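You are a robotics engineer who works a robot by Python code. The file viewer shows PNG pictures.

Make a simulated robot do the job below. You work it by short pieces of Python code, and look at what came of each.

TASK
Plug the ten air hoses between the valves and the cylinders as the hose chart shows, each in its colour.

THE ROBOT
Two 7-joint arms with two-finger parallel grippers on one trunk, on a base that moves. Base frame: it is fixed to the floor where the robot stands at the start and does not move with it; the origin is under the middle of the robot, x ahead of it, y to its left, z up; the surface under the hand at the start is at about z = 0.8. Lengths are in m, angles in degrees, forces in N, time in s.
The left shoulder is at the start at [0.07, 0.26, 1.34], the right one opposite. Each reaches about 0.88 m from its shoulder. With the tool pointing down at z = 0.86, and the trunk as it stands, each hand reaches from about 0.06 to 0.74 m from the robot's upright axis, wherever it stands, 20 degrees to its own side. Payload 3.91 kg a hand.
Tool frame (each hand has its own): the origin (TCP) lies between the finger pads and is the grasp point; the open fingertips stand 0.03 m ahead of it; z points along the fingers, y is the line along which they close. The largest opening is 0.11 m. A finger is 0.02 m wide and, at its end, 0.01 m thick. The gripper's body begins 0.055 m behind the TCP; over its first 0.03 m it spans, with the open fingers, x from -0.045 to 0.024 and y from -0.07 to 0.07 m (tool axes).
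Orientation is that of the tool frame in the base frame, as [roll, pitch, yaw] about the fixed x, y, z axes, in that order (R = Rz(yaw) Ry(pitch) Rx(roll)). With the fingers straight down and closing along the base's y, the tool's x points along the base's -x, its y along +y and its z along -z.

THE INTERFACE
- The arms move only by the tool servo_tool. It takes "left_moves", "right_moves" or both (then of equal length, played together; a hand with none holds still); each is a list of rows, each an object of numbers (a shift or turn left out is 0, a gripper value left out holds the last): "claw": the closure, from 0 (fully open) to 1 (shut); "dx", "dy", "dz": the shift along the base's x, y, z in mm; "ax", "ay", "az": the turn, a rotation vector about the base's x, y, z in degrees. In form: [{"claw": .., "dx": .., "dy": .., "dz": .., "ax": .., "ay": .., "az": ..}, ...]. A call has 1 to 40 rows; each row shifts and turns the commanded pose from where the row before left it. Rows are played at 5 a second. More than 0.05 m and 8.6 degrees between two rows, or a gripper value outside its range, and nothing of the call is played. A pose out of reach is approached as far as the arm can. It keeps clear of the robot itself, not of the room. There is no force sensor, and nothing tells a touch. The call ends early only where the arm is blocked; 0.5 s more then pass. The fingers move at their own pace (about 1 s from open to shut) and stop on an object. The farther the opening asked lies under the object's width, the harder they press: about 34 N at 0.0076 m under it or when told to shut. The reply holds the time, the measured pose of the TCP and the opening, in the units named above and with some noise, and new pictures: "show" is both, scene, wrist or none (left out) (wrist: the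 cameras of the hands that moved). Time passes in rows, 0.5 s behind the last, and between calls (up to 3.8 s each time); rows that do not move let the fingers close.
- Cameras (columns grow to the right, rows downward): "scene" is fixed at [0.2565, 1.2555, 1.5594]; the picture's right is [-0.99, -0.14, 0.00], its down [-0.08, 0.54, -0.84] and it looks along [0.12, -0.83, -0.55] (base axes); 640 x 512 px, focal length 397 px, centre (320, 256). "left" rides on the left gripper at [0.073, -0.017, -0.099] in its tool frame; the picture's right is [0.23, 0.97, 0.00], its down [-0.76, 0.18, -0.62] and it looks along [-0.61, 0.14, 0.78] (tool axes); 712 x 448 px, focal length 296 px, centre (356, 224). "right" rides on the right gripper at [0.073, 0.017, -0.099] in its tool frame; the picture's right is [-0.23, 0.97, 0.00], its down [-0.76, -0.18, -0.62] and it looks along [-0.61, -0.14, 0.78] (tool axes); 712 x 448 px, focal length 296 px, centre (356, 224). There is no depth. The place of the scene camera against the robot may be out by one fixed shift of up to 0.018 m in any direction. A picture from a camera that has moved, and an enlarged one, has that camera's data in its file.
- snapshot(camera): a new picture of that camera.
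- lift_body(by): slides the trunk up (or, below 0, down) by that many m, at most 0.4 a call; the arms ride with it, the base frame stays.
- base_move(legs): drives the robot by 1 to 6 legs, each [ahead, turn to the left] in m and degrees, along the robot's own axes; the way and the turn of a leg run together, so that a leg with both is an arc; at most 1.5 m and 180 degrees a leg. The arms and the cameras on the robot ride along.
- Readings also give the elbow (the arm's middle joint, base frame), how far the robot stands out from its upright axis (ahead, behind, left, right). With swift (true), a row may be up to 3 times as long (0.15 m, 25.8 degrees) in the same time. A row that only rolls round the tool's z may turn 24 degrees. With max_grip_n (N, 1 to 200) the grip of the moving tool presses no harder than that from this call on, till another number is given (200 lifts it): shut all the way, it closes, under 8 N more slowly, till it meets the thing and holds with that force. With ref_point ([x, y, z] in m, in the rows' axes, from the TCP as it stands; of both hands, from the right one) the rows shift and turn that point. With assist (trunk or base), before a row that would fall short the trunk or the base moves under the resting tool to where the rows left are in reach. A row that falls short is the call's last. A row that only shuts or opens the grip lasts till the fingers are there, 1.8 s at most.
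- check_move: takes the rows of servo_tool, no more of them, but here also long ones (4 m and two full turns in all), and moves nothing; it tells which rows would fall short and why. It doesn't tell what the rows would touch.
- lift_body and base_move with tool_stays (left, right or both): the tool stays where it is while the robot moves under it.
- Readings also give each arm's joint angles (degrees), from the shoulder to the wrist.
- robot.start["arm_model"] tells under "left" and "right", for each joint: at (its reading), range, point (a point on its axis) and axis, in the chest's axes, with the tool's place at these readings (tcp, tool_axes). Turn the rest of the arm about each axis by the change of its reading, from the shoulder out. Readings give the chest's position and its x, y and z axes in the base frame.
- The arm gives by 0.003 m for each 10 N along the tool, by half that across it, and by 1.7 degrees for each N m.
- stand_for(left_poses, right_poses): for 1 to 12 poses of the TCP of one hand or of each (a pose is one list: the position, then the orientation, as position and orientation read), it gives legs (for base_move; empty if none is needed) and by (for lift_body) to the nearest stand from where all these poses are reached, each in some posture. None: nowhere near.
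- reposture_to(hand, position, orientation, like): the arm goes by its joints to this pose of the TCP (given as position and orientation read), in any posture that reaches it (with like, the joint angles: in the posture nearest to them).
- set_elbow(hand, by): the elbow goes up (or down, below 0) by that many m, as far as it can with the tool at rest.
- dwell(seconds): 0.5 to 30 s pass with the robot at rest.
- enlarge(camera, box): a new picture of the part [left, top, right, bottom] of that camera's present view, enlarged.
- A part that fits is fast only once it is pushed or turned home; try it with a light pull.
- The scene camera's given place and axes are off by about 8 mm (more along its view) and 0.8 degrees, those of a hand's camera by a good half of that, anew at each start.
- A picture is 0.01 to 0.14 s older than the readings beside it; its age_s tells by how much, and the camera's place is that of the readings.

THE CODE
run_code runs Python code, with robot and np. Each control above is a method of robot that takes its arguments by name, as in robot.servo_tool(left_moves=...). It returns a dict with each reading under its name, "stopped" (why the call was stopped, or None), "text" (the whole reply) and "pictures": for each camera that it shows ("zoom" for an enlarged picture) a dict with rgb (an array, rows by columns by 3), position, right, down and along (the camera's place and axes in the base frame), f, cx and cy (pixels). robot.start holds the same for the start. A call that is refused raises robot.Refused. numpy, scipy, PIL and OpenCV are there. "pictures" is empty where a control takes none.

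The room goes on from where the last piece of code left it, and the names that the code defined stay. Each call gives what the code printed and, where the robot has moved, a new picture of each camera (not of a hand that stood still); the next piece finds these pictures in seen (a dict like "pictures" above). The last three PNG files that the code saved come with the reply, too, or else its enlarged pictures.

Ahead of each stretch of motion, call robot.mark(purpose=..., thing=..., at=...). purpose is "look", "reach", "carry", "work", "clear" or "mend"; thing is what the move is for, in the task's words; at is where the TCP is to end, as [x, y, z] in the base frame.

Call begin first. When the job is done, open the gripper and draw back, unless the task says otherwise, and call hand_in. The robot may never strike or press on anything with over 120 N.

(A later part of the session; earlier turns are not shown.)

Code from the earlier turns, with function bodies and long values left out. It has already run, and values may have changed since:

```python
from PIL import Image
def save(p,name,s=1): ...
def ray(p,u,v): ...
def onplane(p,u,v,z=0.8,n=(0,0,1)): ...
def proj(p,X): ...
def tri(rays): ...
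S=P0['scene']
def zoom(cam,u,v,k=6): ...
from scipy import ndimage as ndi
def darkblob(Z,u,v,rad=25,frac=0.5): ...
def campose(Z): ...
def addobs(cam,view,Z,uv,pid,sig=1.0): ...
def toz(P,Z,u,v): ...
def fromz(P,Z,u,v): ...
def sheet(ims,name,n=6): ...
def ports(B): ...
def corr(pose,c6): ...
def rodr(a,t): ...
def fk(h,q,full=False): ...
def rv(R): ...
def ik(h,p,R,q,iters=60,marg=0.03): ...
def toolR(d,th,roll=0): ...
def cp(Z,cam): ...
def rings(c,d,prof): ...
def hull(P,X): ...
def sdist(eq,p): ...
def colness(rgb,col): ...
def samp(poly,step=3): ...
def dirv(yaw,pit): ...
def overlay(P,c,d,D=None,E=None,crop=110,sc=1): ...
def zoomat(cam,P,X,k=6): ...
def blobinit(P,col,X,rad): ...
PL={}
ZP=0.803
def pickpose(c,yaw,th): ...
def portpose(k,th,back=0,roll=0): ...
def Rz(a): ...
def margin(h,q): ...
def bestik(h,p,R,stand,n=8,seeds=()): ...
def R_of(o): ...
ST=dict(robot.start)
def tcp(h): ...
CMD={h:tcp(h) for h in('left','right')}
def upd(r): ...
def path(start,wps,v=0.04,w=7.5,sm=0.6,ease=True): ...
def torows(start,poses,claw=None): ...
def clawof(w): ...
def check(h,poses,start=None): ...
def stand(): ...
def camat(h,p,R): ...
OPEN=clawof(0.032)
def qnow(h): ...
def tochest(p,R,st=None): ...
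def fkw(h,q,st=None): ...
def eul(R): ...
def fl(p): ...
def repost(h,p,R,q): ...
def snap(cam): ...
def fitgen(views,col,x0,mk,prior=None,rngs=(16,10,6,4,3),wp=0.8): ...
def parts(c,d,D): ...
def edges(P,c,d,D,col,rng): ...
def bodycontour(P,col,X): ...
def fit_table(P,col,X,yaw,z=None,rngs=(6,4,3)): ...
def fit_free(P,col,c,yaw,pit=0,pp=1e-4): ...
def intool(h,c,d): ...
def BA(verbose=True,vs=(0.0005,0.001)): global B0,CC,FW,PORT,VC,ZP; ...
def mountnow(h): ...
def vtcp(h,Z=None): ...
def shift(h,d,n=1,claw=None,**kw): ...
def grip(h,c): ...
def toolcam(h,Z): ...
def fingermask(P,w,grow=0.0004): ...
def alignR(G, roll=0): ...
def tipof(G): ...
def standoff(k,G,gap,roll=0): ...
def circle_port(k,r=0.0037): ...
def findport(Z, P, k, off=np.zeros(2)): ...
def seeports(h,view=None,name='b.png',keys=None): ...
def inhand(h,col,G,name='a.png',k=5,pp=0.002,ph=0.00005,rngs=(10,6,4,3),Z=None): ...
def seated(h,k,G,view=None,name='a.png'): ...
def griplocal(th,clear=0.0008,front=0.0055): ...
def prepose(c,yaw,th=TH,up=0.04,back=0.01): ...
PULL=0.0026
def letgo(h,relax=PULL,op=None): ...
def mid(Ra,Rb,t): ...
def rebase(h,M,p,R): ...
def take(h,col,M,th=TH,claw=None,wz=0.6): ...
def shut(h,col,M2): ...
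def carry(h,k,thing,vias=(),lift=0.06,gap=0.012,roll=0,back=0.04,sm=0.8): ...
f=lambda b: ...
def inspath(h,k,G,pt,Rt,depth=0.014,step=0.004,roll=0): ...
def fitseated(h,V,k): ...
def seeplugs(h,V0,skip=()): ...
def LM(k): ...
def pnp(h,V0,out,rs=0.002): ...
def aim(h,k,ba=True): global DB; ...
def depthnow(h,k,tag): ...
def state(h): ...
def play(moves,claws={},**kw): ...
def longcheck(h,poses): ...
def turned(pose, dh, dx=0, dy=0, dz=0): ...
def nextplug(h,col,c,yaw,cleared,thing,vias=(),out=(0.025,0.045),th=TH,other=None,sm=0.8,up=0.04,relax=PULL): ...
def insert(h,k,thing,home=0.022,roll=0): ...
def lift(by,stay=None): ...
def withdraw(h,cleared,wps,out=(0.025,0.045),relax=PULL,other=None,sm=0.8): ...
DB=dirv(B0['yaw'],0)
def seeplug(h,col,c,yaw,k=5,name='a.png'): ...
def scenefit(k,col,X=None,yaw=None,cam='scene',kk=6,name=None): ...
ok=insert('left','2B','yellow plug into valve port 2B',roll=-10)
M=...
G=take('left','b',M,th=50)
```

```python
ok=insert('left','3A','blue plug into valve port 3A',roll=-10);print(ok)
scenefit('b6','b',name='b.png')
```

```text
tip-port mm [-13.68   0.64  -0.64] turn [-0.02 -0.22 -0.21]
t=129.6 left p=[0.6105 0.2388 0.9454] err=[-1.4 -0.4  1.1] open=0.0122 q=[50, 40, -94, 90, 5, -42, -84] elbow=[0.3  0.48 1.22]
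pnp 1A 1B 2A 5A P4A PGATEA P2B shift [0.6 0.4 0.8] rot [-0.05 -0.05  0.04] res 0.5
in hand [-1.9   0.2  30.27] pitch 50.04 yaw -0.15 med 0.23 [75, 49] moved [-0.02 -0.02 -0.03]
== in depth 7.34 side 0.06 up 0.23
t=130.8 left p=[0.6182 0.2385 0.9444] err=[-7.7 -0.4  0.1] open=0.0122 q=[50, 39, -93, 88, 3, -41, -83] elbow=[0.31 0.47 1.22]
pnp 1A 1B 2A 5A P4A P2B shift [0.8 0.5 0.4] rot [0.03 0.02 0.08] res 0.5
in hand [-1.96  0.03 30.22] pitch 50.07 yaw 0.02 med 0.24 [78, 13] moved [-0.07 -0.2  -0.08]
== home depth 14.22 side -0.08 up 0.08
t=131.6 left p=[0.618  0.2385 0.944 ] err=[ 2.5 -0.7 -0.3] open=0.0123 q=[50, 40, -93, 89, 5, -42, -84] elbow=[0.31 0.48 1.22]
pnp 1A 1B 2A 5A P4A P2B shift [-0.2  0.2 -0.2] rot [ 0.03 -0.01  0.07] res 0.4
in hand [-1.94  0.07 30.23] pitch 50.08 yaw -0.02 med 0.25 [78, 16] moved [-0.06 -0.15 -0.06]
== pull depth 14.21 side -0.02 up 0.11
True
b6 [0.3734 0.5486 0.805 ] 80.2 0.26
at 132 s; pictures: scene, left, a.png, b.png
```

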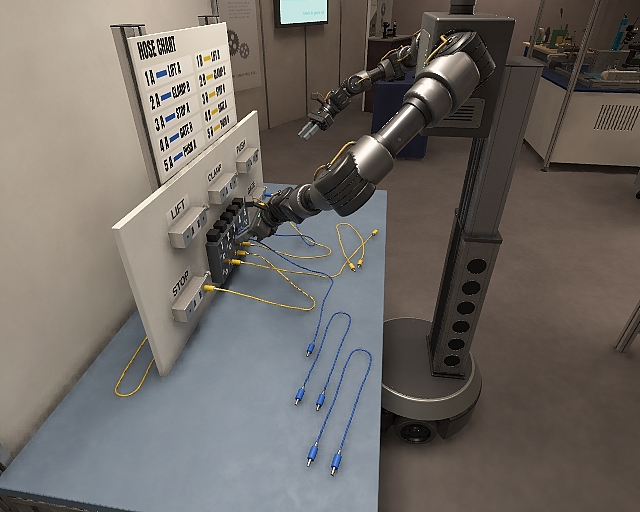

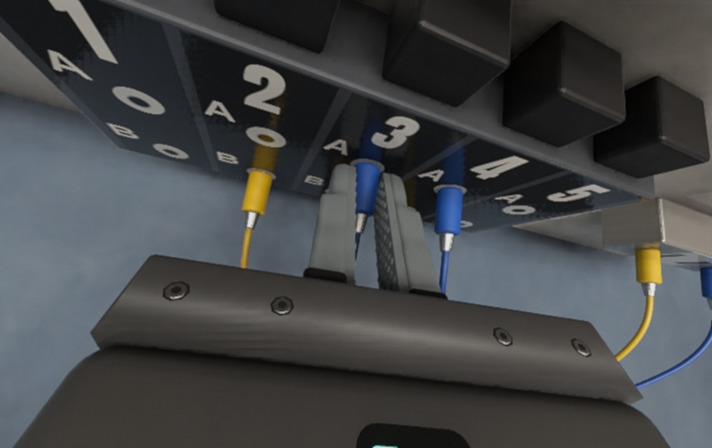

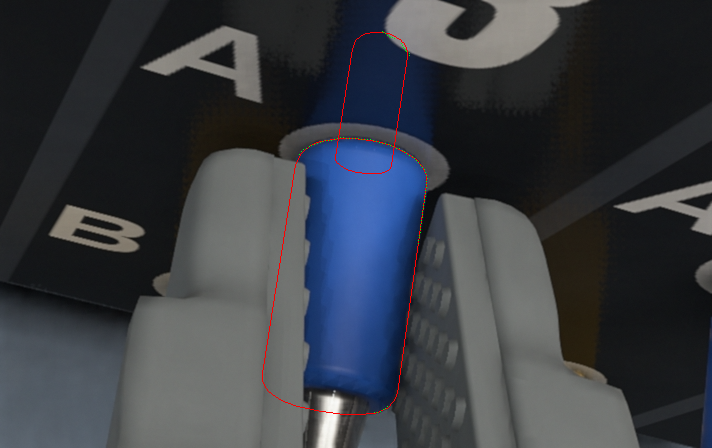

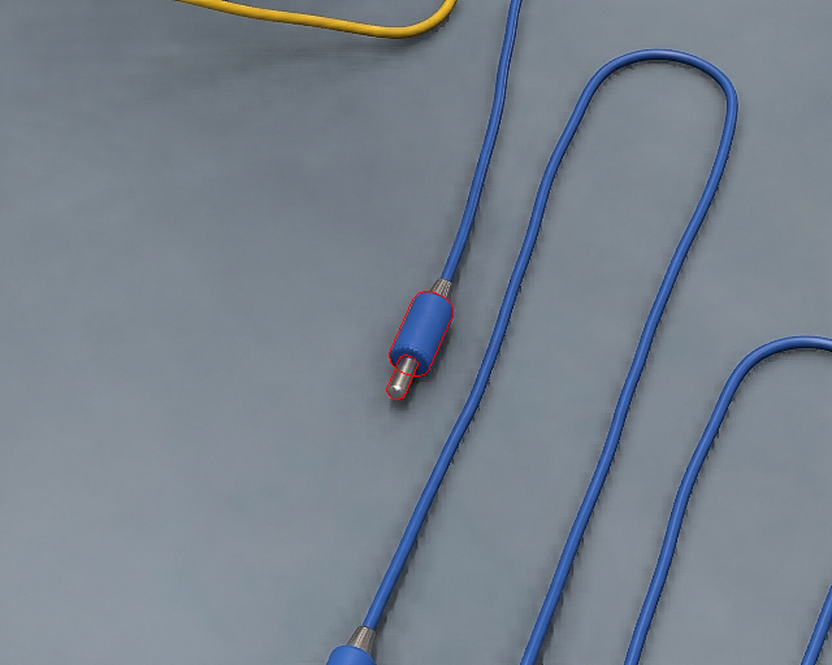

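```python
def letgo(h,relax=PULL,op=None):
    p,R=CMD[h];q=p+DB*relax
    r=upd(robot.servo_tool(**{h+'_moves':torows((p,R),[(q,R)])+[dict(claw=float(op or OPEN))]}));CMD[h]=(q,R)
    if r['stopped']: print('STOPPED',r['stopped'])
OPEN=clawof(0.030)
def neighbours(h,M,name=None):
    # coloured things on the table near the plug, in the plug's own axes
    V=cp(snap(h),h);Z=zoomat(h,V,M['c'],2.5);P=cp(Z,h);d=dirv(M['yaw'],0);l=np.cross([0,0,1.],d)
    cn=np.maximum(colness(Z['rgb'],'b'),colness(Z['rgb'],'y'));out=[]
    for s_ in(-0.014,-0.006,0.002):
        ls=np.arange(-0.045,0.045,0.0005);X=M['c']+d*s_+np.outer(ls,l)-[0,0,0.005];u=proj(P,X)
        v=ndi.map_coordinates(cn,[u[:,1]-.5,u[:,0]-.5],order=1)>0.17;lab,n=ndi.label(v)
        out.append((s_,[(round(ls[lab==i].min()*1000),round(ls[lab==i].max()*1000)) for i in range(1,n+1)]))
    print('coloured spans across (left +):',out)
for vias in [[((0.48,0.42,0.97),0.45)],[((0.48,0.46,0.96),0.35)]]:
    M=nextplug('left','b',*PL['b6'],'blue plug in valve port 3A','blue air hose, second plug (for STOP A)',vias,th=50)
    if M is not None or ST['left_opening']>0.02: break
if M: neighbours('left',M)
```

```text
17 every row is in reach
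t=136.3 left p=[0.369  0.5159 0.8671] err=[ 1.  -1.1  0.8] open=0.0305 q=[13, 49, -66, 91, 28, -92, -69] elbow=[0.14 0.52 1.16]
plug [0.3725 0.5493 0.8046] free-plane z 0.5 yaw 80.3 med 0.23 [172, 78] vtcp-reading [-2.  -0.2 -1.4]
coloured spans across (left +): [(-0.014, []), (-0.006, [(-7, 7)]), (0.002, [(-7, 7)])]
at 136 s; pictures: scene, left, a.png
```

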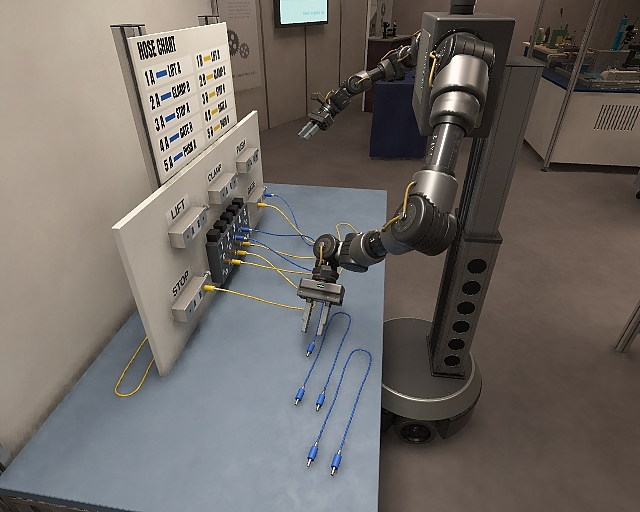

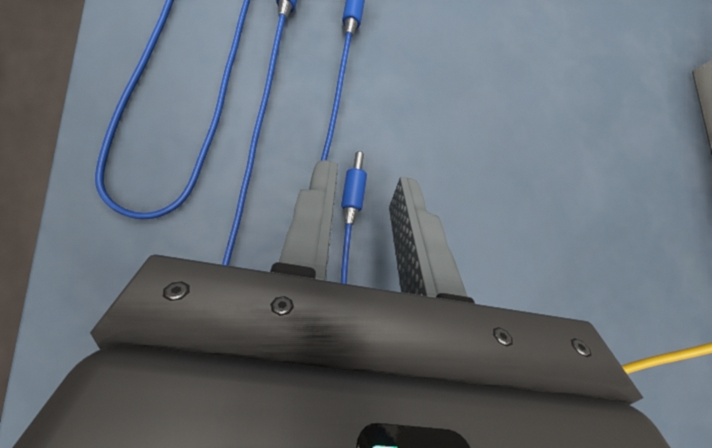

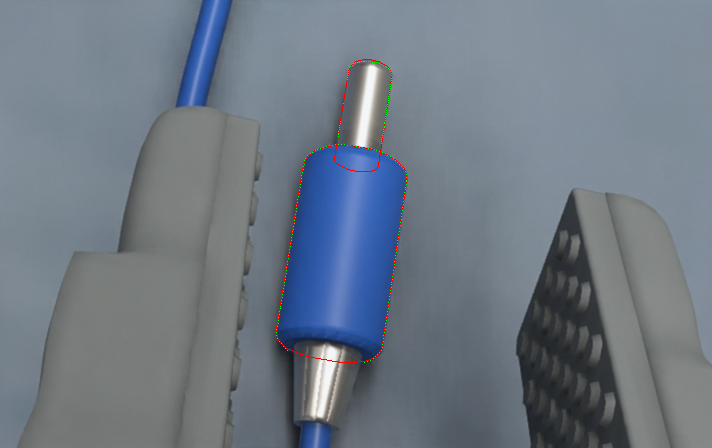

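```python
def offs(M,l_):
    M=dict(M);l=np.cross([0,0,1.],dirv(M['yaw'],0));M['c']=M['c']+l*l_;M['cp']=M['cp']+l*l_;return M
G=take('left','b',offs(M,-0.0007),th=50,claw=clawof(0.0215))
if G is not None and carry('left','STOPA','blue air hose plug to STOP A',[((0.47,0.575,0.93),0.7)],lift=0.05): aim('left','STOPA')
```

```text
t=137.6 left p=[0.3703 0.5273 0.8274] err=[-0.2 -1.4  0.9] open=0.0211 q=[11, 44, -62, 81, 27, -84, -69] elbow=[0.14 0.5  1.14]
plug [0.3727 0.5501 0.8048] free-plane z 0.4 yaw 80.4 med 0.23 [195, 99] vtcp-reading [-0.9  0.7 -1. ]
grip error along 0.3 side -0.5 up -0.4 yaw 0.1
None t=138.4 left p=[0.3703 0.5273 0.8272] err=[-0.2 -1.4  0.7] open=0.0126 q=[11, 44, -62, 81, 27, -84, -69] elbow=[0.14 0.5  1.14]
in hand [-2.06  0.04 31.22] pitch 50.09 yaw -0.55 med 0.28 [82, 112] moved [0.15 0.59 0.16]
18 every row is in reach
t=142.4 left p=[0.5982 0.5728 0.9397] err=[ 0.9 -1.7  0. ] open=0.0126 q=[38, 60, -74, 66, -2, -4, -99] elbow=[0.21 0.57 1.26]
in hand [-2.06 -0.09 31.21] pitch 50.06 yaw -0.33 med 0.45 [85, 60] moved [0.14 0.45 0.15]
pnp 1B STOPA P2B PSTOPB shift [1.  0.4 1. ] rot [-0.04 -0.04  0.03] res 0.4
tip-port mm [-13.31  -0.6    0.32] axis err deg [-0.   -0.18  0.17] target seen True
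at 142 s; pictures: scene, left, c.png, a.png, b.png
```

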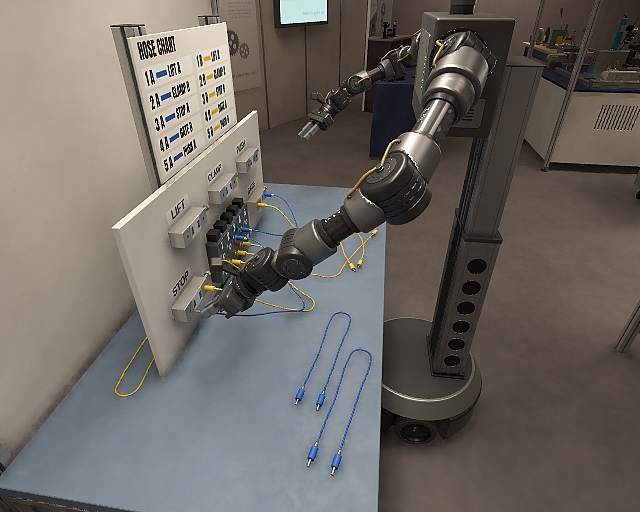

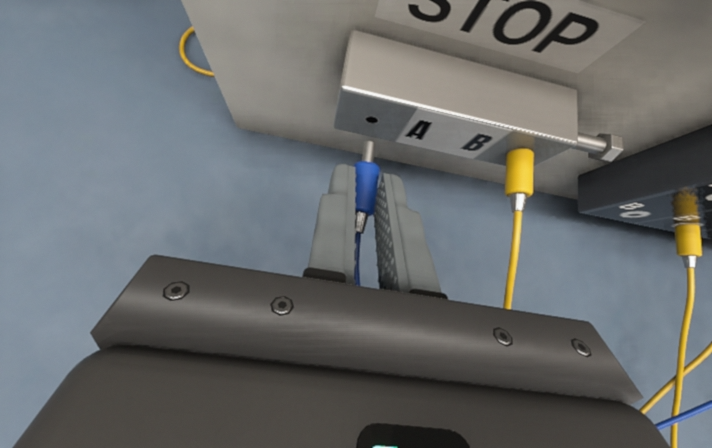

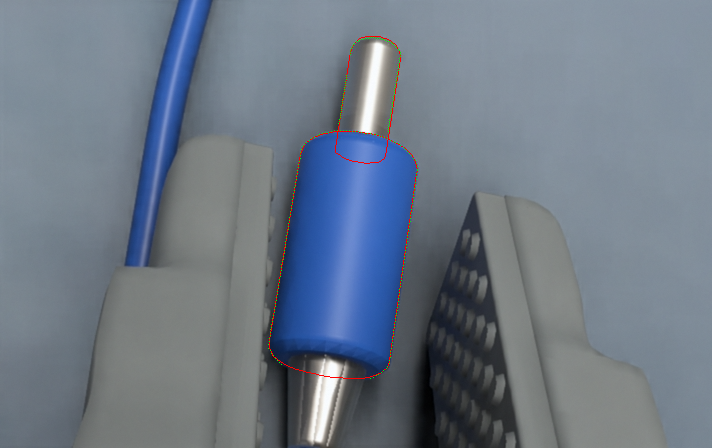

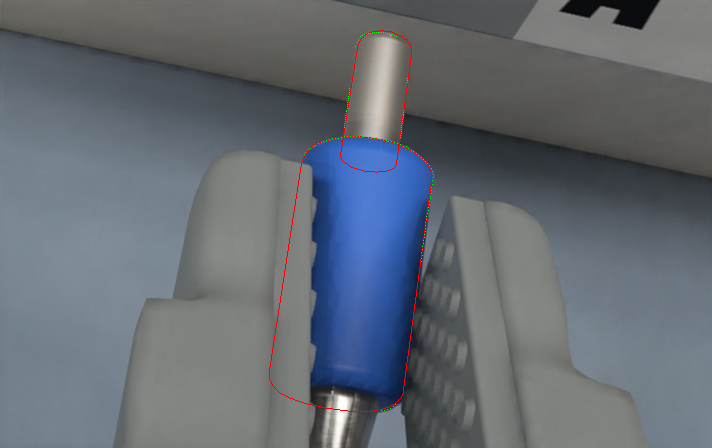

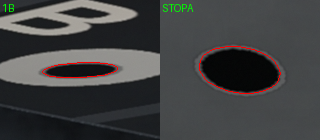

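```python
ok=insert('left','STOPA','blue plug into STOP A');print(ok)
V=cp(snap('right'),'right');Z=zoom('right',360,100,4);P=cp(Z,'right');a=Z['rgb'].astype(float);Image.fromarray((255*(a/255)**0.7).astype(np.uint8)).save('b.png')
def hosepts(P,col,z,thr=0.15):
    m=ndi.gaussian_filter(colness(P['rgb'],col),0.8)>thr;dt=ndi.distance_transform_edt(m)
    ridge=(dt>1)&(dt>=ndi.maximum_filter(dt,3));ys,xs=np.nonzero(ridge)
    return np.array([onplane(P,x+.5,y+.5,z) for x,y in zip(xs,ys)])
HP=hosepts(P,'b',0.800);HP=HP[HP[:,0]>0.70];print(HP[np.argsort(HP[:,0])][::max(1,len(HP)//14)])
```

```text
tip-port mm [-13.31  -0.6    0.32] turn [-0.09 -0.18  0.17]
t=143.8 left p=[0.6165 0.5741 0.9405] err=[-2.  -0.7  1.3] open=0.0126 q=[40, 57, -74, 60, -5, -1, -100] elbow=[0.22 0.56 1.25]
pnp 1B PSTOPB shift [ 0.7 -0.6  0.5] rot [-0.01 -0.02  0.02] res 0.3
in hand [-2.01 -0.01 31.24] pitch 50.05 yaw -0.30 med 0.26 [83, 44] moved [0.05 0.08 0.03]
== in depth 7.17 side -0.22 up -0.59
t=144.8 left p=[0.6247 0.5726 0.9407] err=[-7.8 -1.9  1.5] open=0.0126 q=[42, 56, -74, 58, -6, 0, -100] elbow=[0.23 0.56 1.25]
pnp 1B PSTOPB shift [-0.  -0.1  0.1] rot [-0.01 -0.01  0.01] res 0.2
in hand [-2.06  0.11 31.2 ] pitch 50.04 yaw -0.02 med 0.25 [79, 0] moved [ 0.    0.2  -0.01]
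== home depth 14.71 side -0.77 up -1.18
t=145.8 left p=[0.6253 0.5744 0.941 ] err=[ 3.2 -0.3  1.8] open=0.0126 q=[41, 56, -74, 59, -4, -1, -100] elbow=[0.23 0.56 1.25]
pnp 1B PSTOPB shift [-0.1 -0.5  0.5] rot [-0.03 -0.   -0.  ] res 0.1
in hand [-2.02  0.09 31.25] pitch 50.05 yaw 0.01 med 0.24 [80, 0] moved [0.04 0.18 0.04]
== pull depth 14.53 side -0.52 up -0.71
True
[[ 0.7325 -0.1694  0.8   ]
 [ 0.7371 -0.1741  0.8   ]
 [ 0.7433 -0.1775  0.8   ]
 [ 0.7491 -0.1792  0.8   ]
 [ 0.7559 -0.1793  0.8   ]
 [ 0.7633 -0.1772  0.8   ]
 [ 0.7659 -0.1761  0.8   ]
 [ 0.7701 -0.1726  0.8   ]
 [ 0.7763 -0.1635  0.8   ]
 [ 0.7784 -0.1584  0.8   ]
 [ 0.7799 -0.1531  0.8   ]
 [ 0.7817 -0.1446  0.8   ]
 [ 0.784  -0.1357  0.8   ]
 [ 0.7866 -0.1249  0.8   ]
 [ 0.7885 -0.1161  0.8   ]]
at 146 s; pictures: scene, left, a.png, b.png
```

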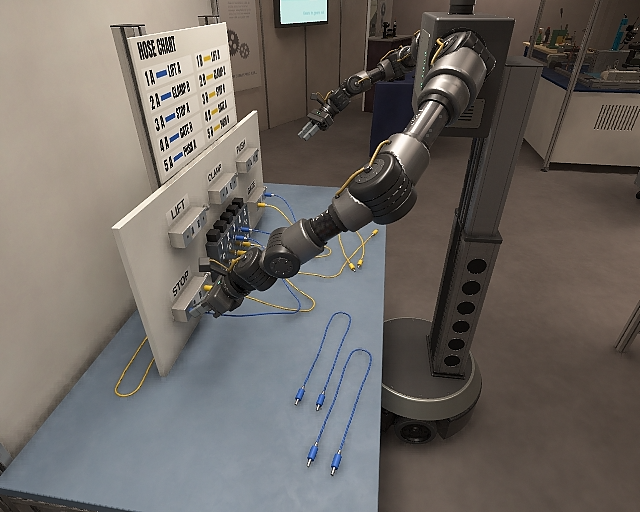

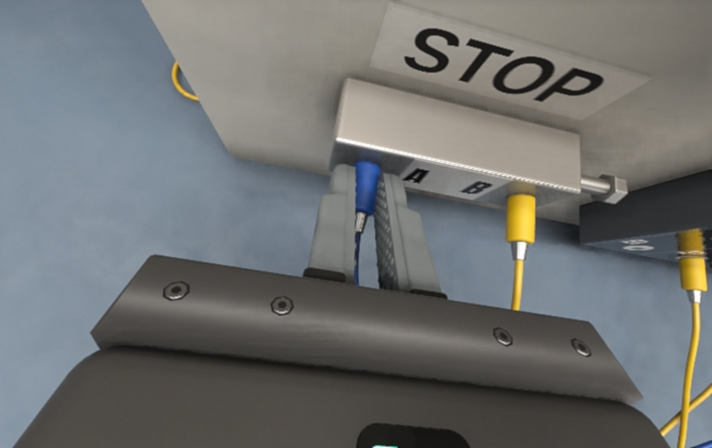

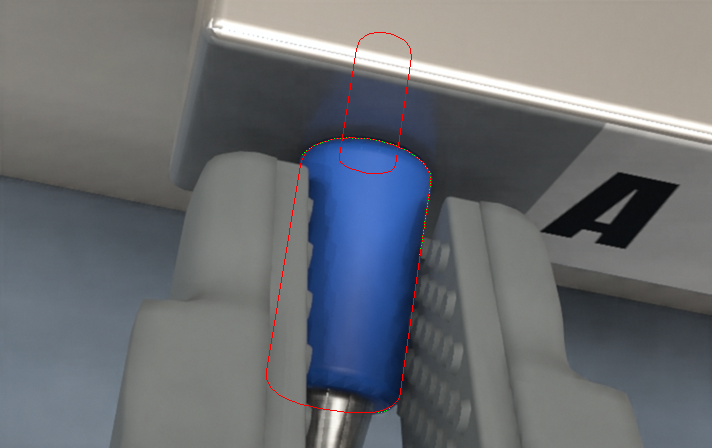

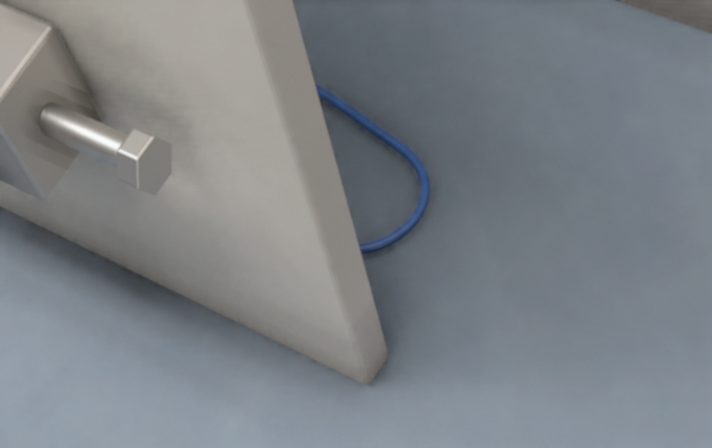

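```python
print('board end',onplane(P,369,384,0.798),onplane(P,388,358,0.798))
ZT=ZP-0.007
def hosepose(c,yaw,th,clear=0.0):
    R=toolR(dirv(np.radians(yaw),0),th);return np.array([c[0],c[1],ZT+clear])-R@np.array([-0.0102,0,0.0306]),R
def tract(pts,p,L):
    p=np.array(p,float);out=[]
    for a,b in zip(pts[:-1],pts[1:]):
        for t in np.linspace(0,1,30):
            h_=np.array(a)*(1-t)+np.array(b)*t;d=p-h_
            if np.linalg.norm(d)>L:p=h_+d/np.linalg.norm(d)*L
            out.append(p.copy())
    out=np.array(out);return out[-1],np.degrees(np.arctan2(*(out[-1]-h_)[::-1])),np.linalg.norm(out-[0.697,-0.2],axis=1).min()
for pts in([(0.781,-0.15),(0.77,-0.40),(0.70,-0.49),(0.52,-0.47),(0.33,-0.42)],[(0.781,-0.15),(0.77,-0.42),(0.68,-0.52),(0.52,-0.50),(0.33,-0.42)]):
    print(tract(pts,(0.783,0.128),0.365),tract(pts,(0.831,0.123),0.285))
st=stand()
for hd,cz in[(0,1.05),(10,1.12),(15,1.17),(20,1.2)]:
    s_=(st[0],st[1],hd,cz)
    print(hd,cz,[f(bestik('right',*hosepose(c,yw,th,cl),s_,8)) for c,yw,th,cl in[((0.781,-0.15),72,50,0),((0.781,-0.15),72,55,0),((0.781,-0.15),72,55,0.04),((0.77,-0.42),60,55,0.03),((0.68,-0.52),45,55,0.03),((0.33,-0.42),30,45,0.0)]],
      '| y4',f(bestik('right',*pickpose(*PL['y4'],50),s_,8)),'y3',f(bestik('right',*pickpose(*PL['y3'],50),s_,8)),[f(bestik('right',*portpose(k,50,roll=20),s_,6)) for k in('5B','5A','PUSHA','PUSHB')])
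```

```text
board end [ 0.6806 -0.2016  0.798 ] [ 0.6936 -0.2024  0.798 ]
(array([ 0.6529, -0.2498]), np.float64(27.80049138883818), np.float64(0.01811705225279547)) (array([ 0.6043, -0.3427]), np.float64(15.727791118298907), np.float64(0.08029906926513551))
(array([ 0.6608, -0.2658]), np.float64(24.99186331246877), np.float64(0.037201416565074814)) (array([ 0.6087, -0.3605]), np.float64(12.050770364593012), np.float64(0.08596981992596922))
0 1.05 ['28', '28', '28', '--', '47', '--'] | y4 6 y3 27 ['12', '11', '20', '28']
10 1.12 ['32', '35', '50', '28', '28', '5'] | y4 5 y3 23 ['17', '11', '24', '20']
15 1.17 ['28', '42', '51', '28', '28', '11'] | y4 9 y3 24 ['27', '20', '20', '17']
20 1.2 ['45', '47', '28', '29', '57', '15'] | y4 10 y3 24 ['28', '21', '11', '11']
at 146 s; pictures: none, as the robot has not moved
```

```python
s_=(st[0],st[1],15,1.18)
for c in[(0.33,-0.42),(0.29,-0.42)]:
    print(c,{(yw,th):f(bestik('right',*hosepose(c,yw,th,0.01),s_,6)) for yw in(0,30,60,85) for th in(20,35,50)})
```

```text
(0.33, -0.42) {(0, 20): '--', (0, 35): '--', (0, 50): '--', (30, 20): '4', (30, 35): '7', (30, 50): '14', (60, 20): '10', (60, 35): '17', (60, 50): '27', (85, 20): '14', (85, 35): '24', (85, 50): '28'}
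(0.29, -0.42) {(0, 20): '--', (0, 35): '--', (0, 50): '1', (30, 20): '1', (30, 35): '6', (30, 50): '11', (60, 20): '6', (60, 35): '14', (60, 50): '24', (85, 20): '10', (85, 35): '20', (85, 50): '25'}
at 146 s; pictures: none, as the robot has not moved
```

```python
def base(legs,stay=None):
    r=upd(robot.base_move(legs=legs,**({'tool_stays':stay} if stay else {})));print('base',r['stopped'],ST['robot x, y, heading'],ST['chest position'],ST['stands out'])
    for h in CMD: CMD[h]=tcp(h);print(state(h))
    return r
pg,Rg=hosepose((0.781,-0.15),72,52)
if withdraw('left','blue plug in STOP A',[((0.50,0.66,1.0),toolR(dirv(np.radians(25),0),50))]):
    robot.mark(purpose='reach',thing='the blue air hose behind the board, at its loop',at=fl(pg))
    r=base([[0,15]],'both')
    if not r['stopped']: lift(-0.245,'both')
```

```text
9 every row is in reach
t=148.8 left p=[0.5004 0.6605 1.0007] err=[0.4 0.5 0.7] open=0.0295 q=[29, 77, -70, 88, 1, -29, -78] elbow=[0.13 0.62 1.33]
base None [0.0, 0.0021, 15.2] [0.0007, 0.0002, 1.4216] [0.687, 0.284, 0.63, 0.706]
t=152.0 left p=[0.5009 0.6602 1.0004] err=[0. 0. 0.] open=0.0295 q=[46, 56, -70, 77, -13, -29, -90] elbow=[0.09 0.6  1.27]
t=152.0 right p=[ 0.5205 -0.3608  1.0807] err=[0. 0. 0.] open=0.0317 q=[12, 94, -67, 116, 16, -2, -110] elbow=[ 0.25 -0.6   1.42]
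lift None [-0.0006, 0.0001, 1.1778] [-0.687, 0.253]
t=156.2 left p=[0.5008 0.6602 1.0012] err=[0. 0. 0.] open=0.0295 q=[69, 64, -58, 95, -58, -34, -68] elbow=[0.09 0.63 1.13]
t=156.2 right p=[ 0.5204 -0.3606  1.0825] err=[0. 0. 0.] open=0.0317 q=[21, 126, -50, 130, 4, 9, -82] elbow=[ 0.17 -0.56  1.37]
at 156 s; pictures: scene, left
```

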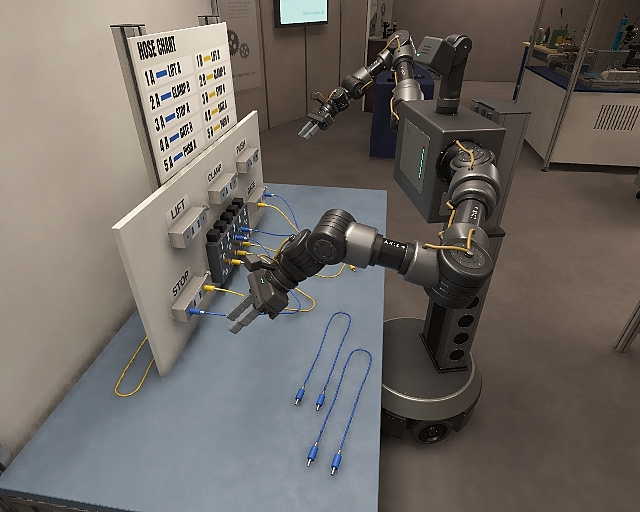

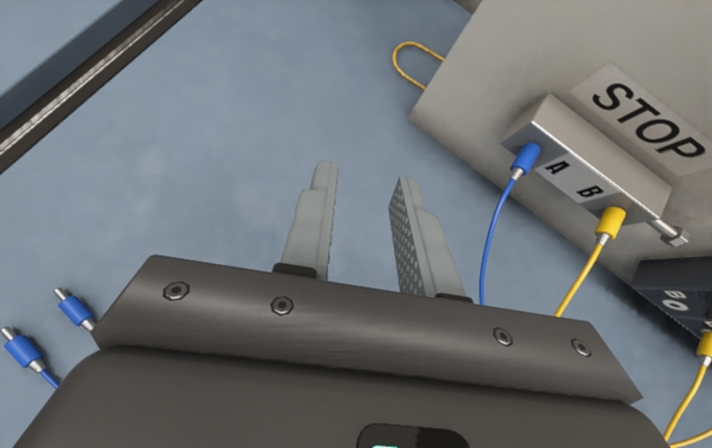

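```python
pg,Rg=hosepose((0.782,-0.145),74,52);pre=pg+[0,0,0.035]-dirv(np.radians(74),0)*0.01;p0,R0_=CMD['right']
ps=path(CMD['right'],[(np.array([0.735,-0.33,0.92]),mid(R0_,Rg,0.9)),(pre,Rg,0.03)],sm=0.8);ck=check('right',ps+[(pg,Rg)]);print(ck)
if ck.startswith('every') and play({'right':ps}):
    V0=snap('right');V=cp(V0,'right');Z=zoomat('right',V,[0.78,-0.145,0.8],3);P=cp(Z,'right');save(Z,'a.png')
    HP=hosepts(P,'b',ZT+0.002);HP=HP[HP[:,0]>0.765];print(HP[np.argsort(HP[:,1])][::max(1,len(HP)//12)]);print(vtcp('right',Z)[0],tcp('right')[0])
```

```text
every row is in reach
t=160.9 right p=[ 0.7736 -0.1699  0.8587] err=[-0.7  1.9 -1.2] open=0.0317 q=[71, 42, -78, 47, -49, 33, -139] elbow=[ 0.47 -0.38  1.09]
[[ 0.7652 -0.1749  0.8   ]
 [ 0.7691 -0.1717  0.8   ]
 [ 0.7734 -0.1664  0.8   ]
 [ 0.7747 -0.1642  0.8   ]
 [ 0.7759 -0.1616  0.8   ]
 [ 0.7774 -0.1575  0.8   ]
 [ 0.7797 -0.1485  0.8   ]
 [ 0.7816 -0.1402  0.8   ]
 [ 0.7845 -0.1288  0.8   ]
 [ 0.7865 -0.1206  0.8   ]
 [ 0.7887 -0.1101  0.8   ]
 [ 0.7898 -0.1014  0.8   ]
 [ 0.7906 -0.0952  0.8   ]]
[ 0.7753 -0.1711  0.8595] [ 0.7736 -0.1699  0.8587]
at 161 s; pictures: scene, right, a.png
```

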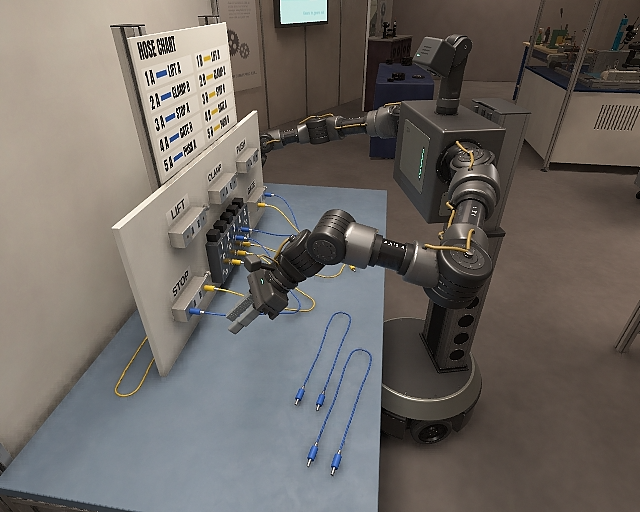

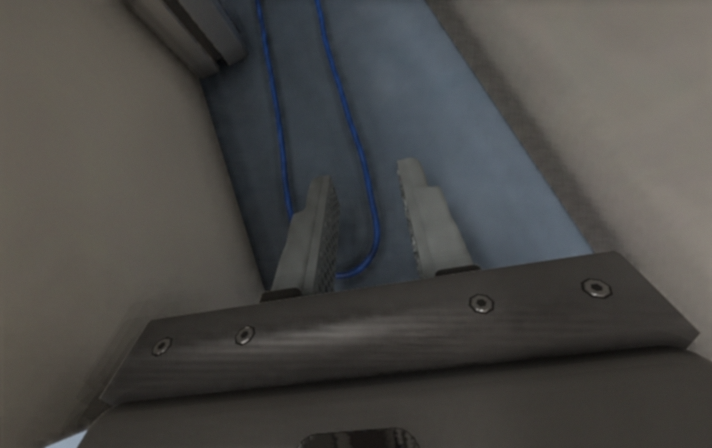

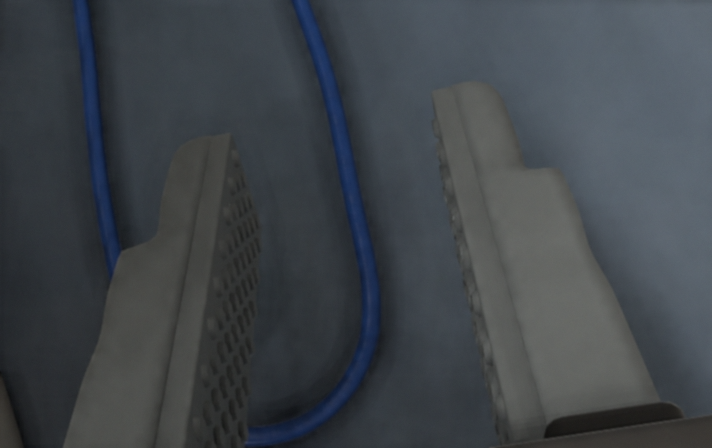

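```python
pv,Rv=vtcp('right',Z);pv=pv.copy();pv[2]=(pv[2]+tcp('right')[0][2])/2
pg,Rg=hosepose((0.7805,-0.145),76,52,-0.0004);pg,Rg=rebase('right',dict(pv=pv,Rv=Rv),pg,Rg)
ps=path(CMD['right'],[(pg+[0,0,0.015],Rg,0.015),(pg,Rg,0.008)],sm=0.5)
play({'right':ps},{'right':clawof(0.02)})
Z=zoom('right',362,200,4.5);a=Z['rgb'].astype(float);Image.fromarray((255*(a/255)**0.6).astype(np.uint8)).save('a.png');print(vtcp('right',Z)[0],np.degrees(rv(tcp('right')[1]@CMD['right'][1].T)))
grip('right',1.0)
Z=zoom('right',362,200,4.5);a=Z['rgb'].astype(float);Image.fromarray((255*(a/255)**0.6).astype(np.uint8)).save('b.png')
```

```text
t=162.3 right p=[ 0.7749 -0.1623  0.8263] err=[-0.3  0.6  1. ] open=0.0195 q=[71, 37, -84, 37, -46, 41, -143] elbow=[ 0.48 -0.35  1.08]
[ 0.7766 -0.1639  0.8255] [0.4682 0.0582 0.0244]
None t=162.9 right p=[ 0.7749 -0.1638  0.8265] err=[-0.3 -0.9  1.2] open=0.0023 q=[71, 37, -84, 37, -46, 40, -143] elbow=[ 0.48 -0.35  1.08]
at 163 s; pictures: scene, right, a.png, b.png
```

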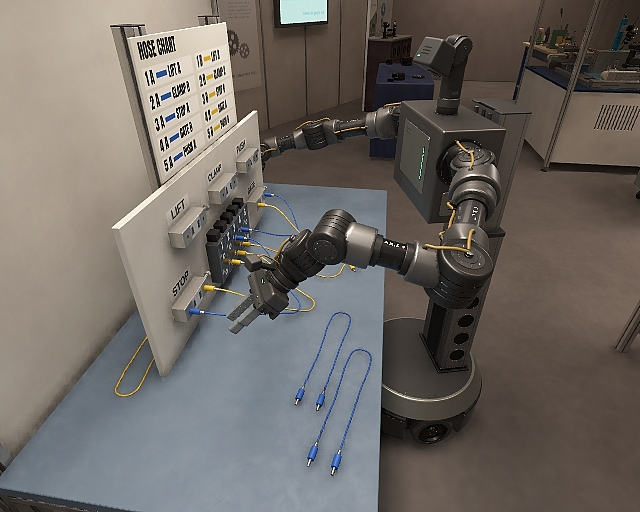

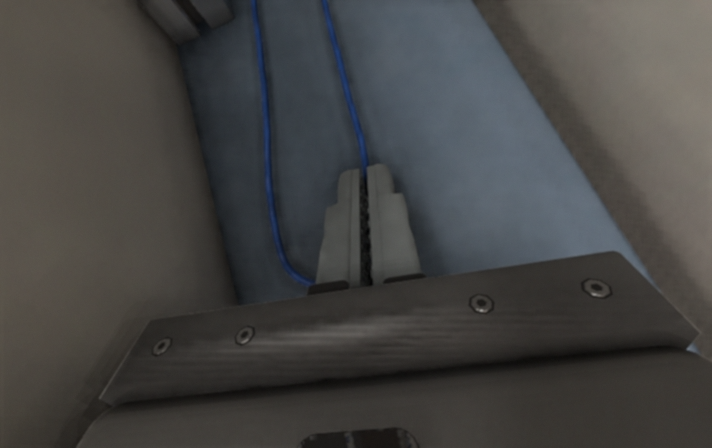

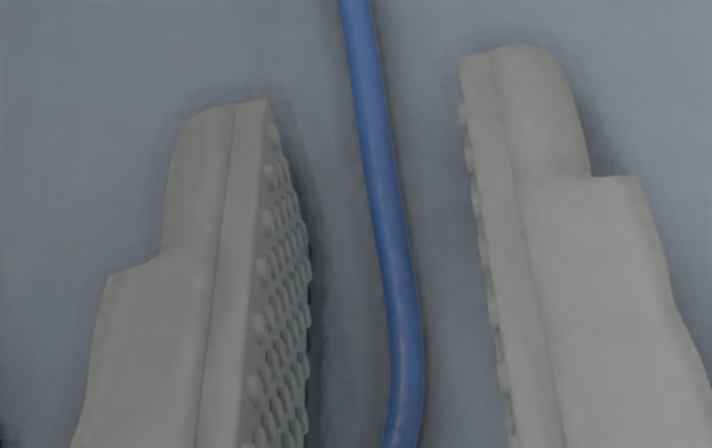

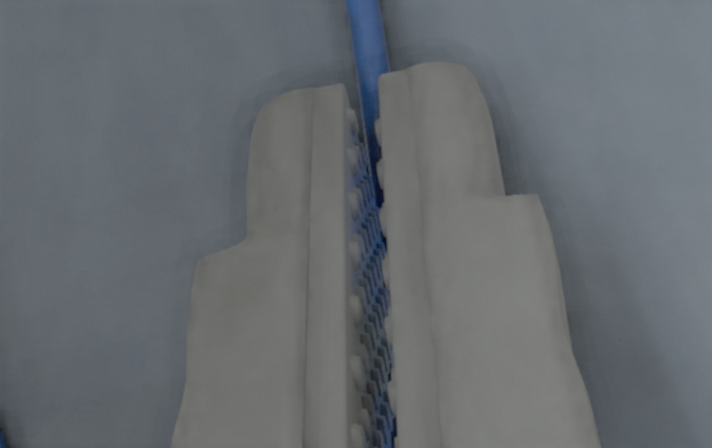

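```python
w=[hosepose((0.78,-0.18),76,52,0.015)+(0.02,),hosepose((0.77,-0.41),66,52,0.025),hosepose((0.68,-0.51),58,52,0.03),hosepose((0.52,-0.50),60,52,0.03),hosepose((0.32,-0.415),62,52,0.012)]
ps=path(CMD['right'],w,v=0.033,sm=1.0);ck=check('right',ps[:40]);print(len(ps),ck)
if ck.startswith('every'):
    robot.mark(purpose='carry',thing='the blue air hose, from behind the board to the front of the table',at=fl(ps[-1][0]))
    play({'right':ps});save(zoom('scene',310,205,5),'a.png',1.4)
```

```text
28 every row is in reach
t=168.8 right p=[ 0.3116 -0.4309  0.8353] err=[-0.  -0.2 -1.6] open=0.0019 q=[10, 106, -103, 118, 37, 28, -136] elbow=[ 0.21 -0.6   1.25]
at 169 s; pictures: scene, right, a.png
```

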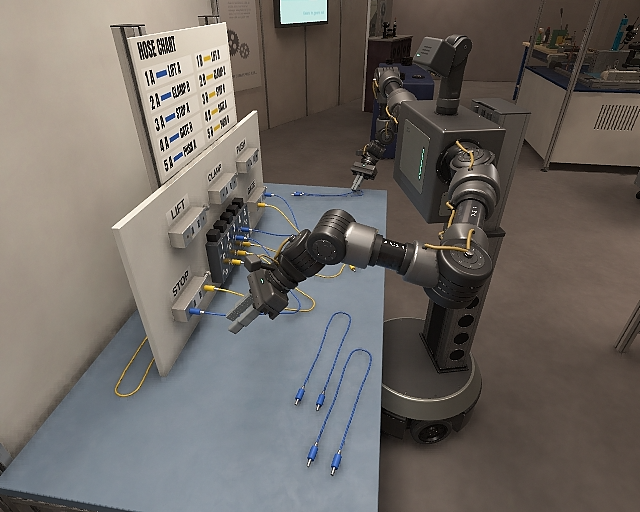

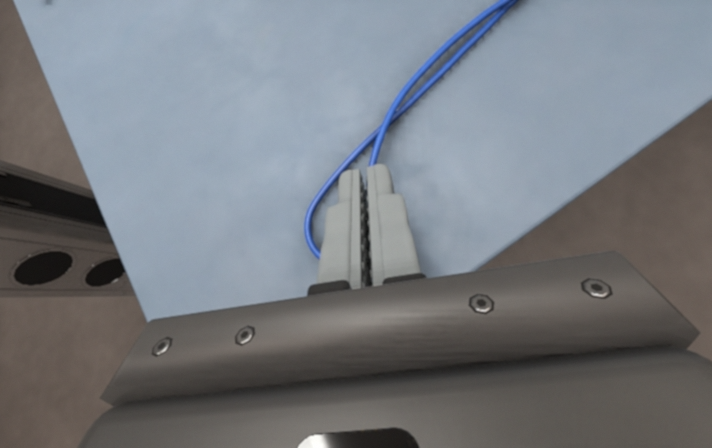

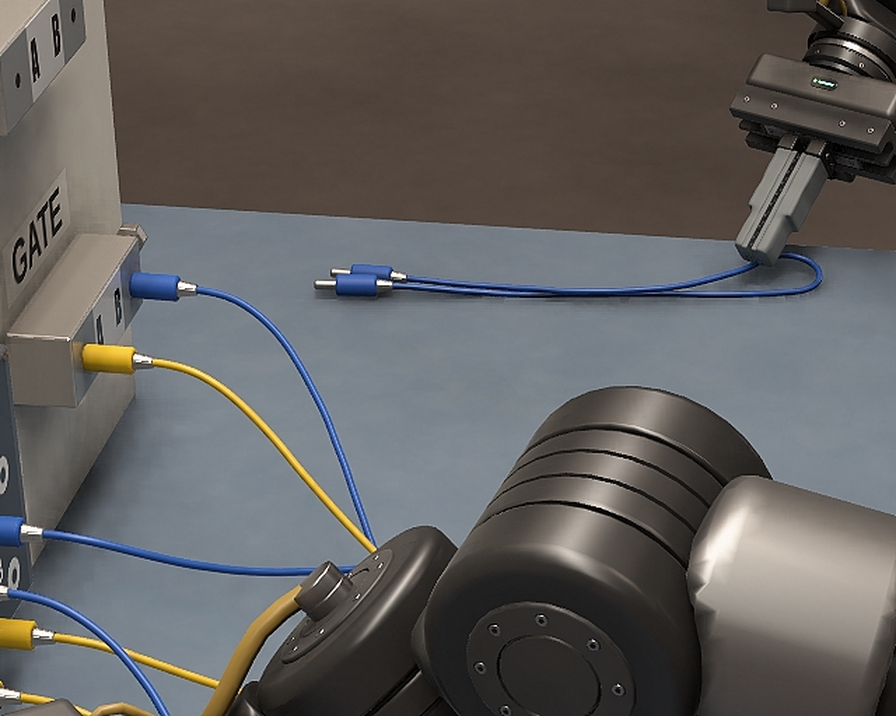

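```python
Z=zoom('scene',297,194,6);P=cp(Z,'scene');k_=3
u=proj(P,onplane(cp(S,'scene'),297,194,ZP))
im=Image.fromarray(Z['rgb']).crop((int(u[0])-120,int(u[1])-70,int(u[0])+160,int(u[1])+70)).resize((280*4,140*4),Image.BICUBIC);im.save('a.png');print(u)
Z5=zoom('scene',310,205,5);P5=cp(Z5,'scene')
for nm,uv in dict(near_c=(357,285),near_tip=(315,285),near_tail=(392,285),far_c=(372,272),far_tip=(331,272),far_tail=(406,277)).items(): print(nm,onplane(P5,uv[0]/1.4,uv[1]/1.4,ZP))
```

```text
[319.959  255.9772]
near_c [ 0.5713 -0.3575  0.805 ]
near_tip [ 0.5979 -0.354   0.805 ]
near_tail [ 0.5492 -0.3603  0.805 ]
far_c [ 0.5653 -0.3784  0.805 ]
far_tip [ 0.5914 -0.375   0.805 ]
far_tail [ 0.5424 -0.3736  0.805 ]
at 169 s; pictures: a.png
```

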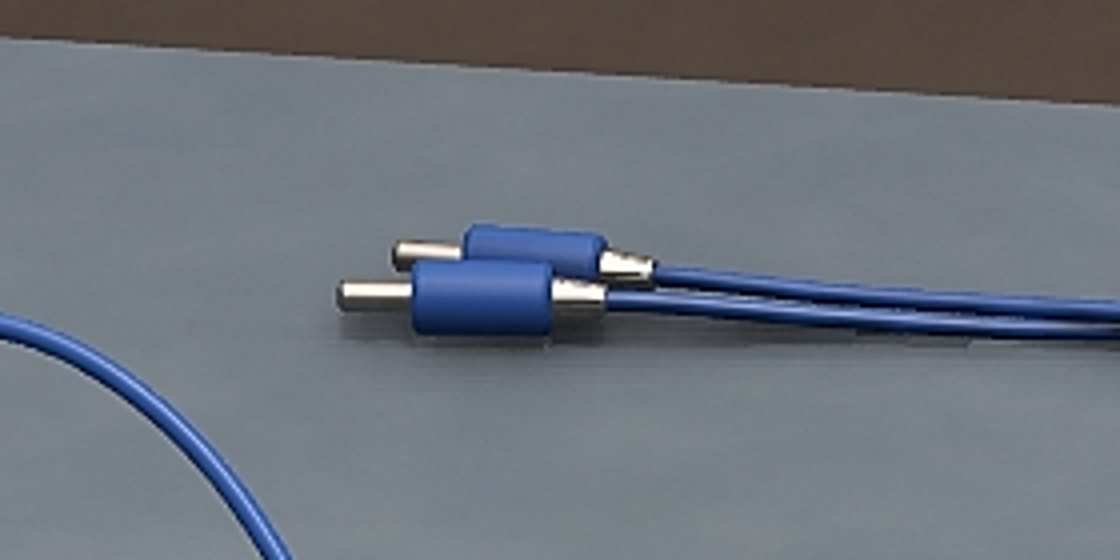

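```python
robot.mark(purpose='carry',thing='the blue air hose, lifted so that its two plugs come apart',at=fl(CMD['right'][0]+[0,0,0.15]))
lift(0.15,'left')
save(zoom('scene',315,185,4.5),'a.png',1.5)
```

```text
lift None [0.0, 0.0012, 1.3233] [-0.837, 0.103]
t=171.7 left p=[0.501  0.6595 1.    ] err=[0. 0. 0.] open=0.0295 q=[53, 62, -65, 89, -29, -34, -82] elbow=[0.08 0.62 1.21]
t=171.7 right p=[ 0.3105 -0.4305  0.9867] err=[0. 0. 0.] open=0.0019 q=[12, 107, -104, 118, 36, 28, -136] elbow=[ 0.21 -0.6   1.4 ]
at 172 s; pictures: scene, right, a.png
```

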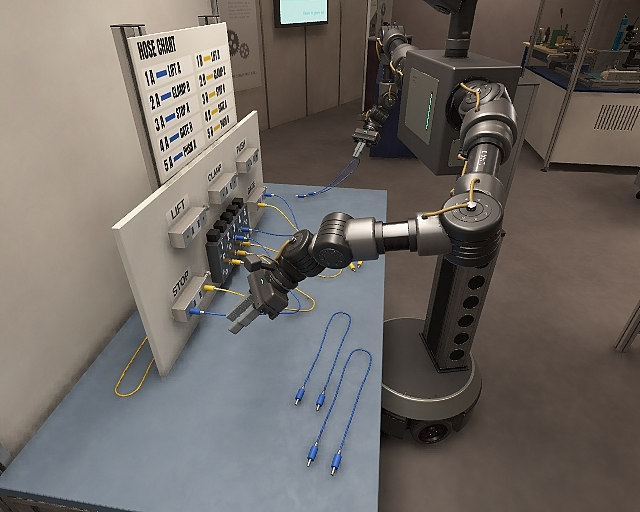

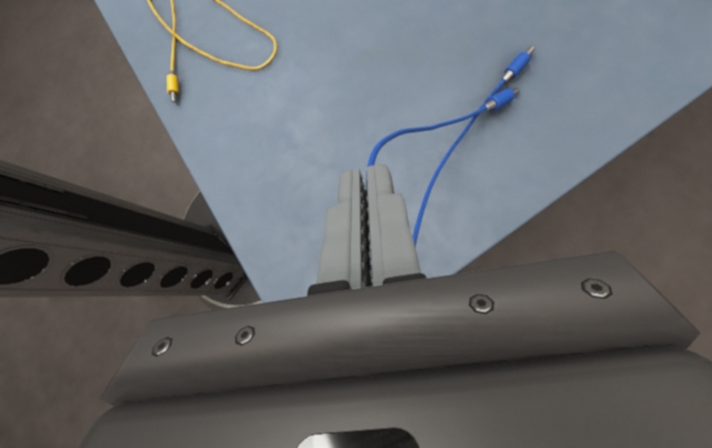

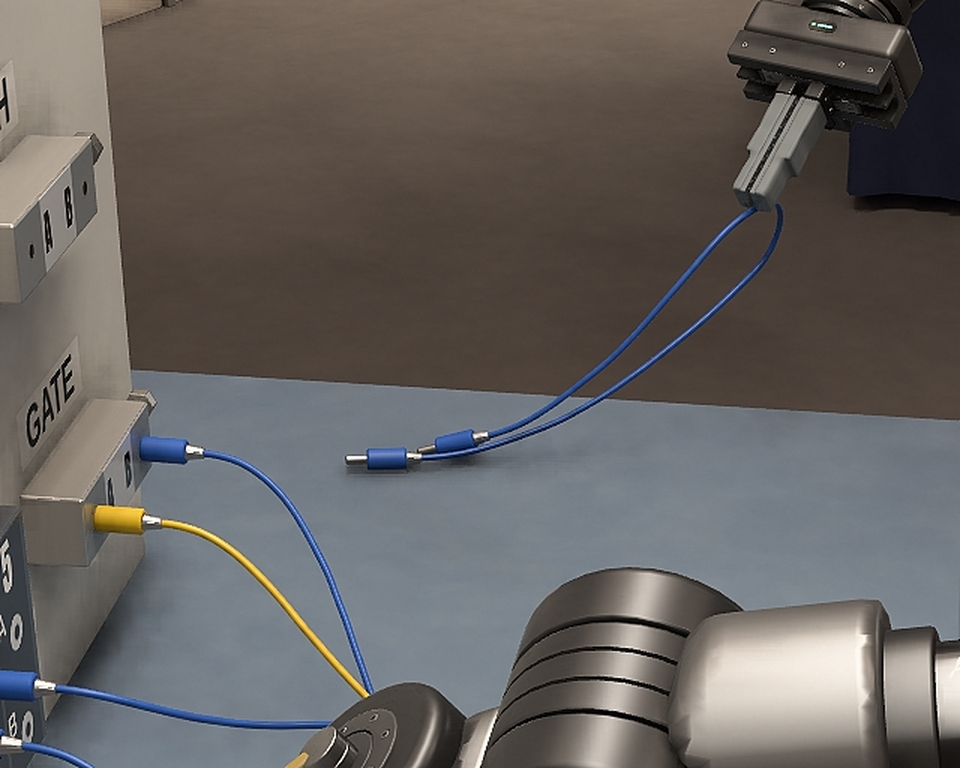

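```python
V=cp(snap('right'),'right');Z=zoom('right',500,88,5);P=cp(Z,'right');save(Z,'a.png')
for k,uv,tip in(('b9',(518,63),(533,47)),('b10',(500,99),(518,90))):
    c=onplane(V,*uv,ZP);t_=onplane(V,*tip,ZP);c,yw,E,m=fit_table(P,'b',c,np.arctan2(*(t_-c)[1::-1]));PL[k]=(c,yw);print(k,c,np.degrees(yw),m)
d=dirv(PL['b9'][1],0);l=np.cross([0,0,1.],d)
for X in(PL['b10'][0],PL['b10'][0]+dirv(PL['b10'][1],0)*0.027): print((X-PL['b9'][0])@d,(X-PL['b9'][0])@l)
```

```text
b9 [ 0.5524 -0.3429  0.805 ] 11.105287578883866 0.23564145974604522
b10 [ 0.514  -0.3631  0.805 ] -8.590670935760306 0.5571189320628943
-0.04153266618080777 -0.012440575823059614
-0.016112319534480384 -0.021540354742382577
at 172 s; pictures: a.png
```

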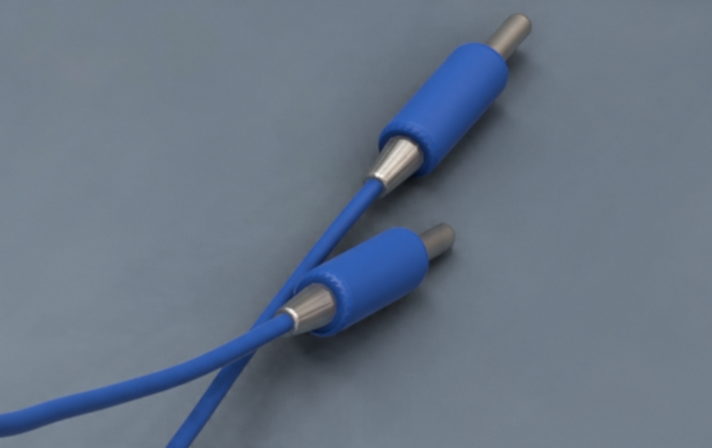

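```python
pe,Re=hosepose((0.285,-0.395),62,52,0.008)
ps=path(CMD['right'],[(pe,Re,0.03)],sm=0.7);ck=check('right',ps);print(ck)
if ck.startswith('every'):
    robot.mark(purpose='carry',thing='the blue air hose, laid down on the table',at=fl(pe))
    play({'right':ps})
    robot.mark(purpose='clear',thing='the blue air hose',at=fl(pe+[0,0,0.08]))
    grip('right',OPEN)
save(zoom('scene',325,200,5),'a.png',1.4)
save(zoom('scene',350,250,5),'b.png',1.2)
```

```text
every row is in reach
t=173.7 right p=[ 0.2774 -0.4115  0.8318] err=[ 0.8 -0.8 -1.1] open=0.0019 q=[7, 81, -110, 97, 49, 23, -135] elbow=[ 0.23 -0.59  1.23]
None t=174.5 right p=[ 0.2776 -0.4114  0.8316] err=[ 1.  -0.7 -1.3] open=0.0299 q=[7, 81, -110, 97, 49, 23, -135] elbow=[ 0.23 -0.59  1.23]
at 175 s; pictures: scene, right, a.png, b.png
```

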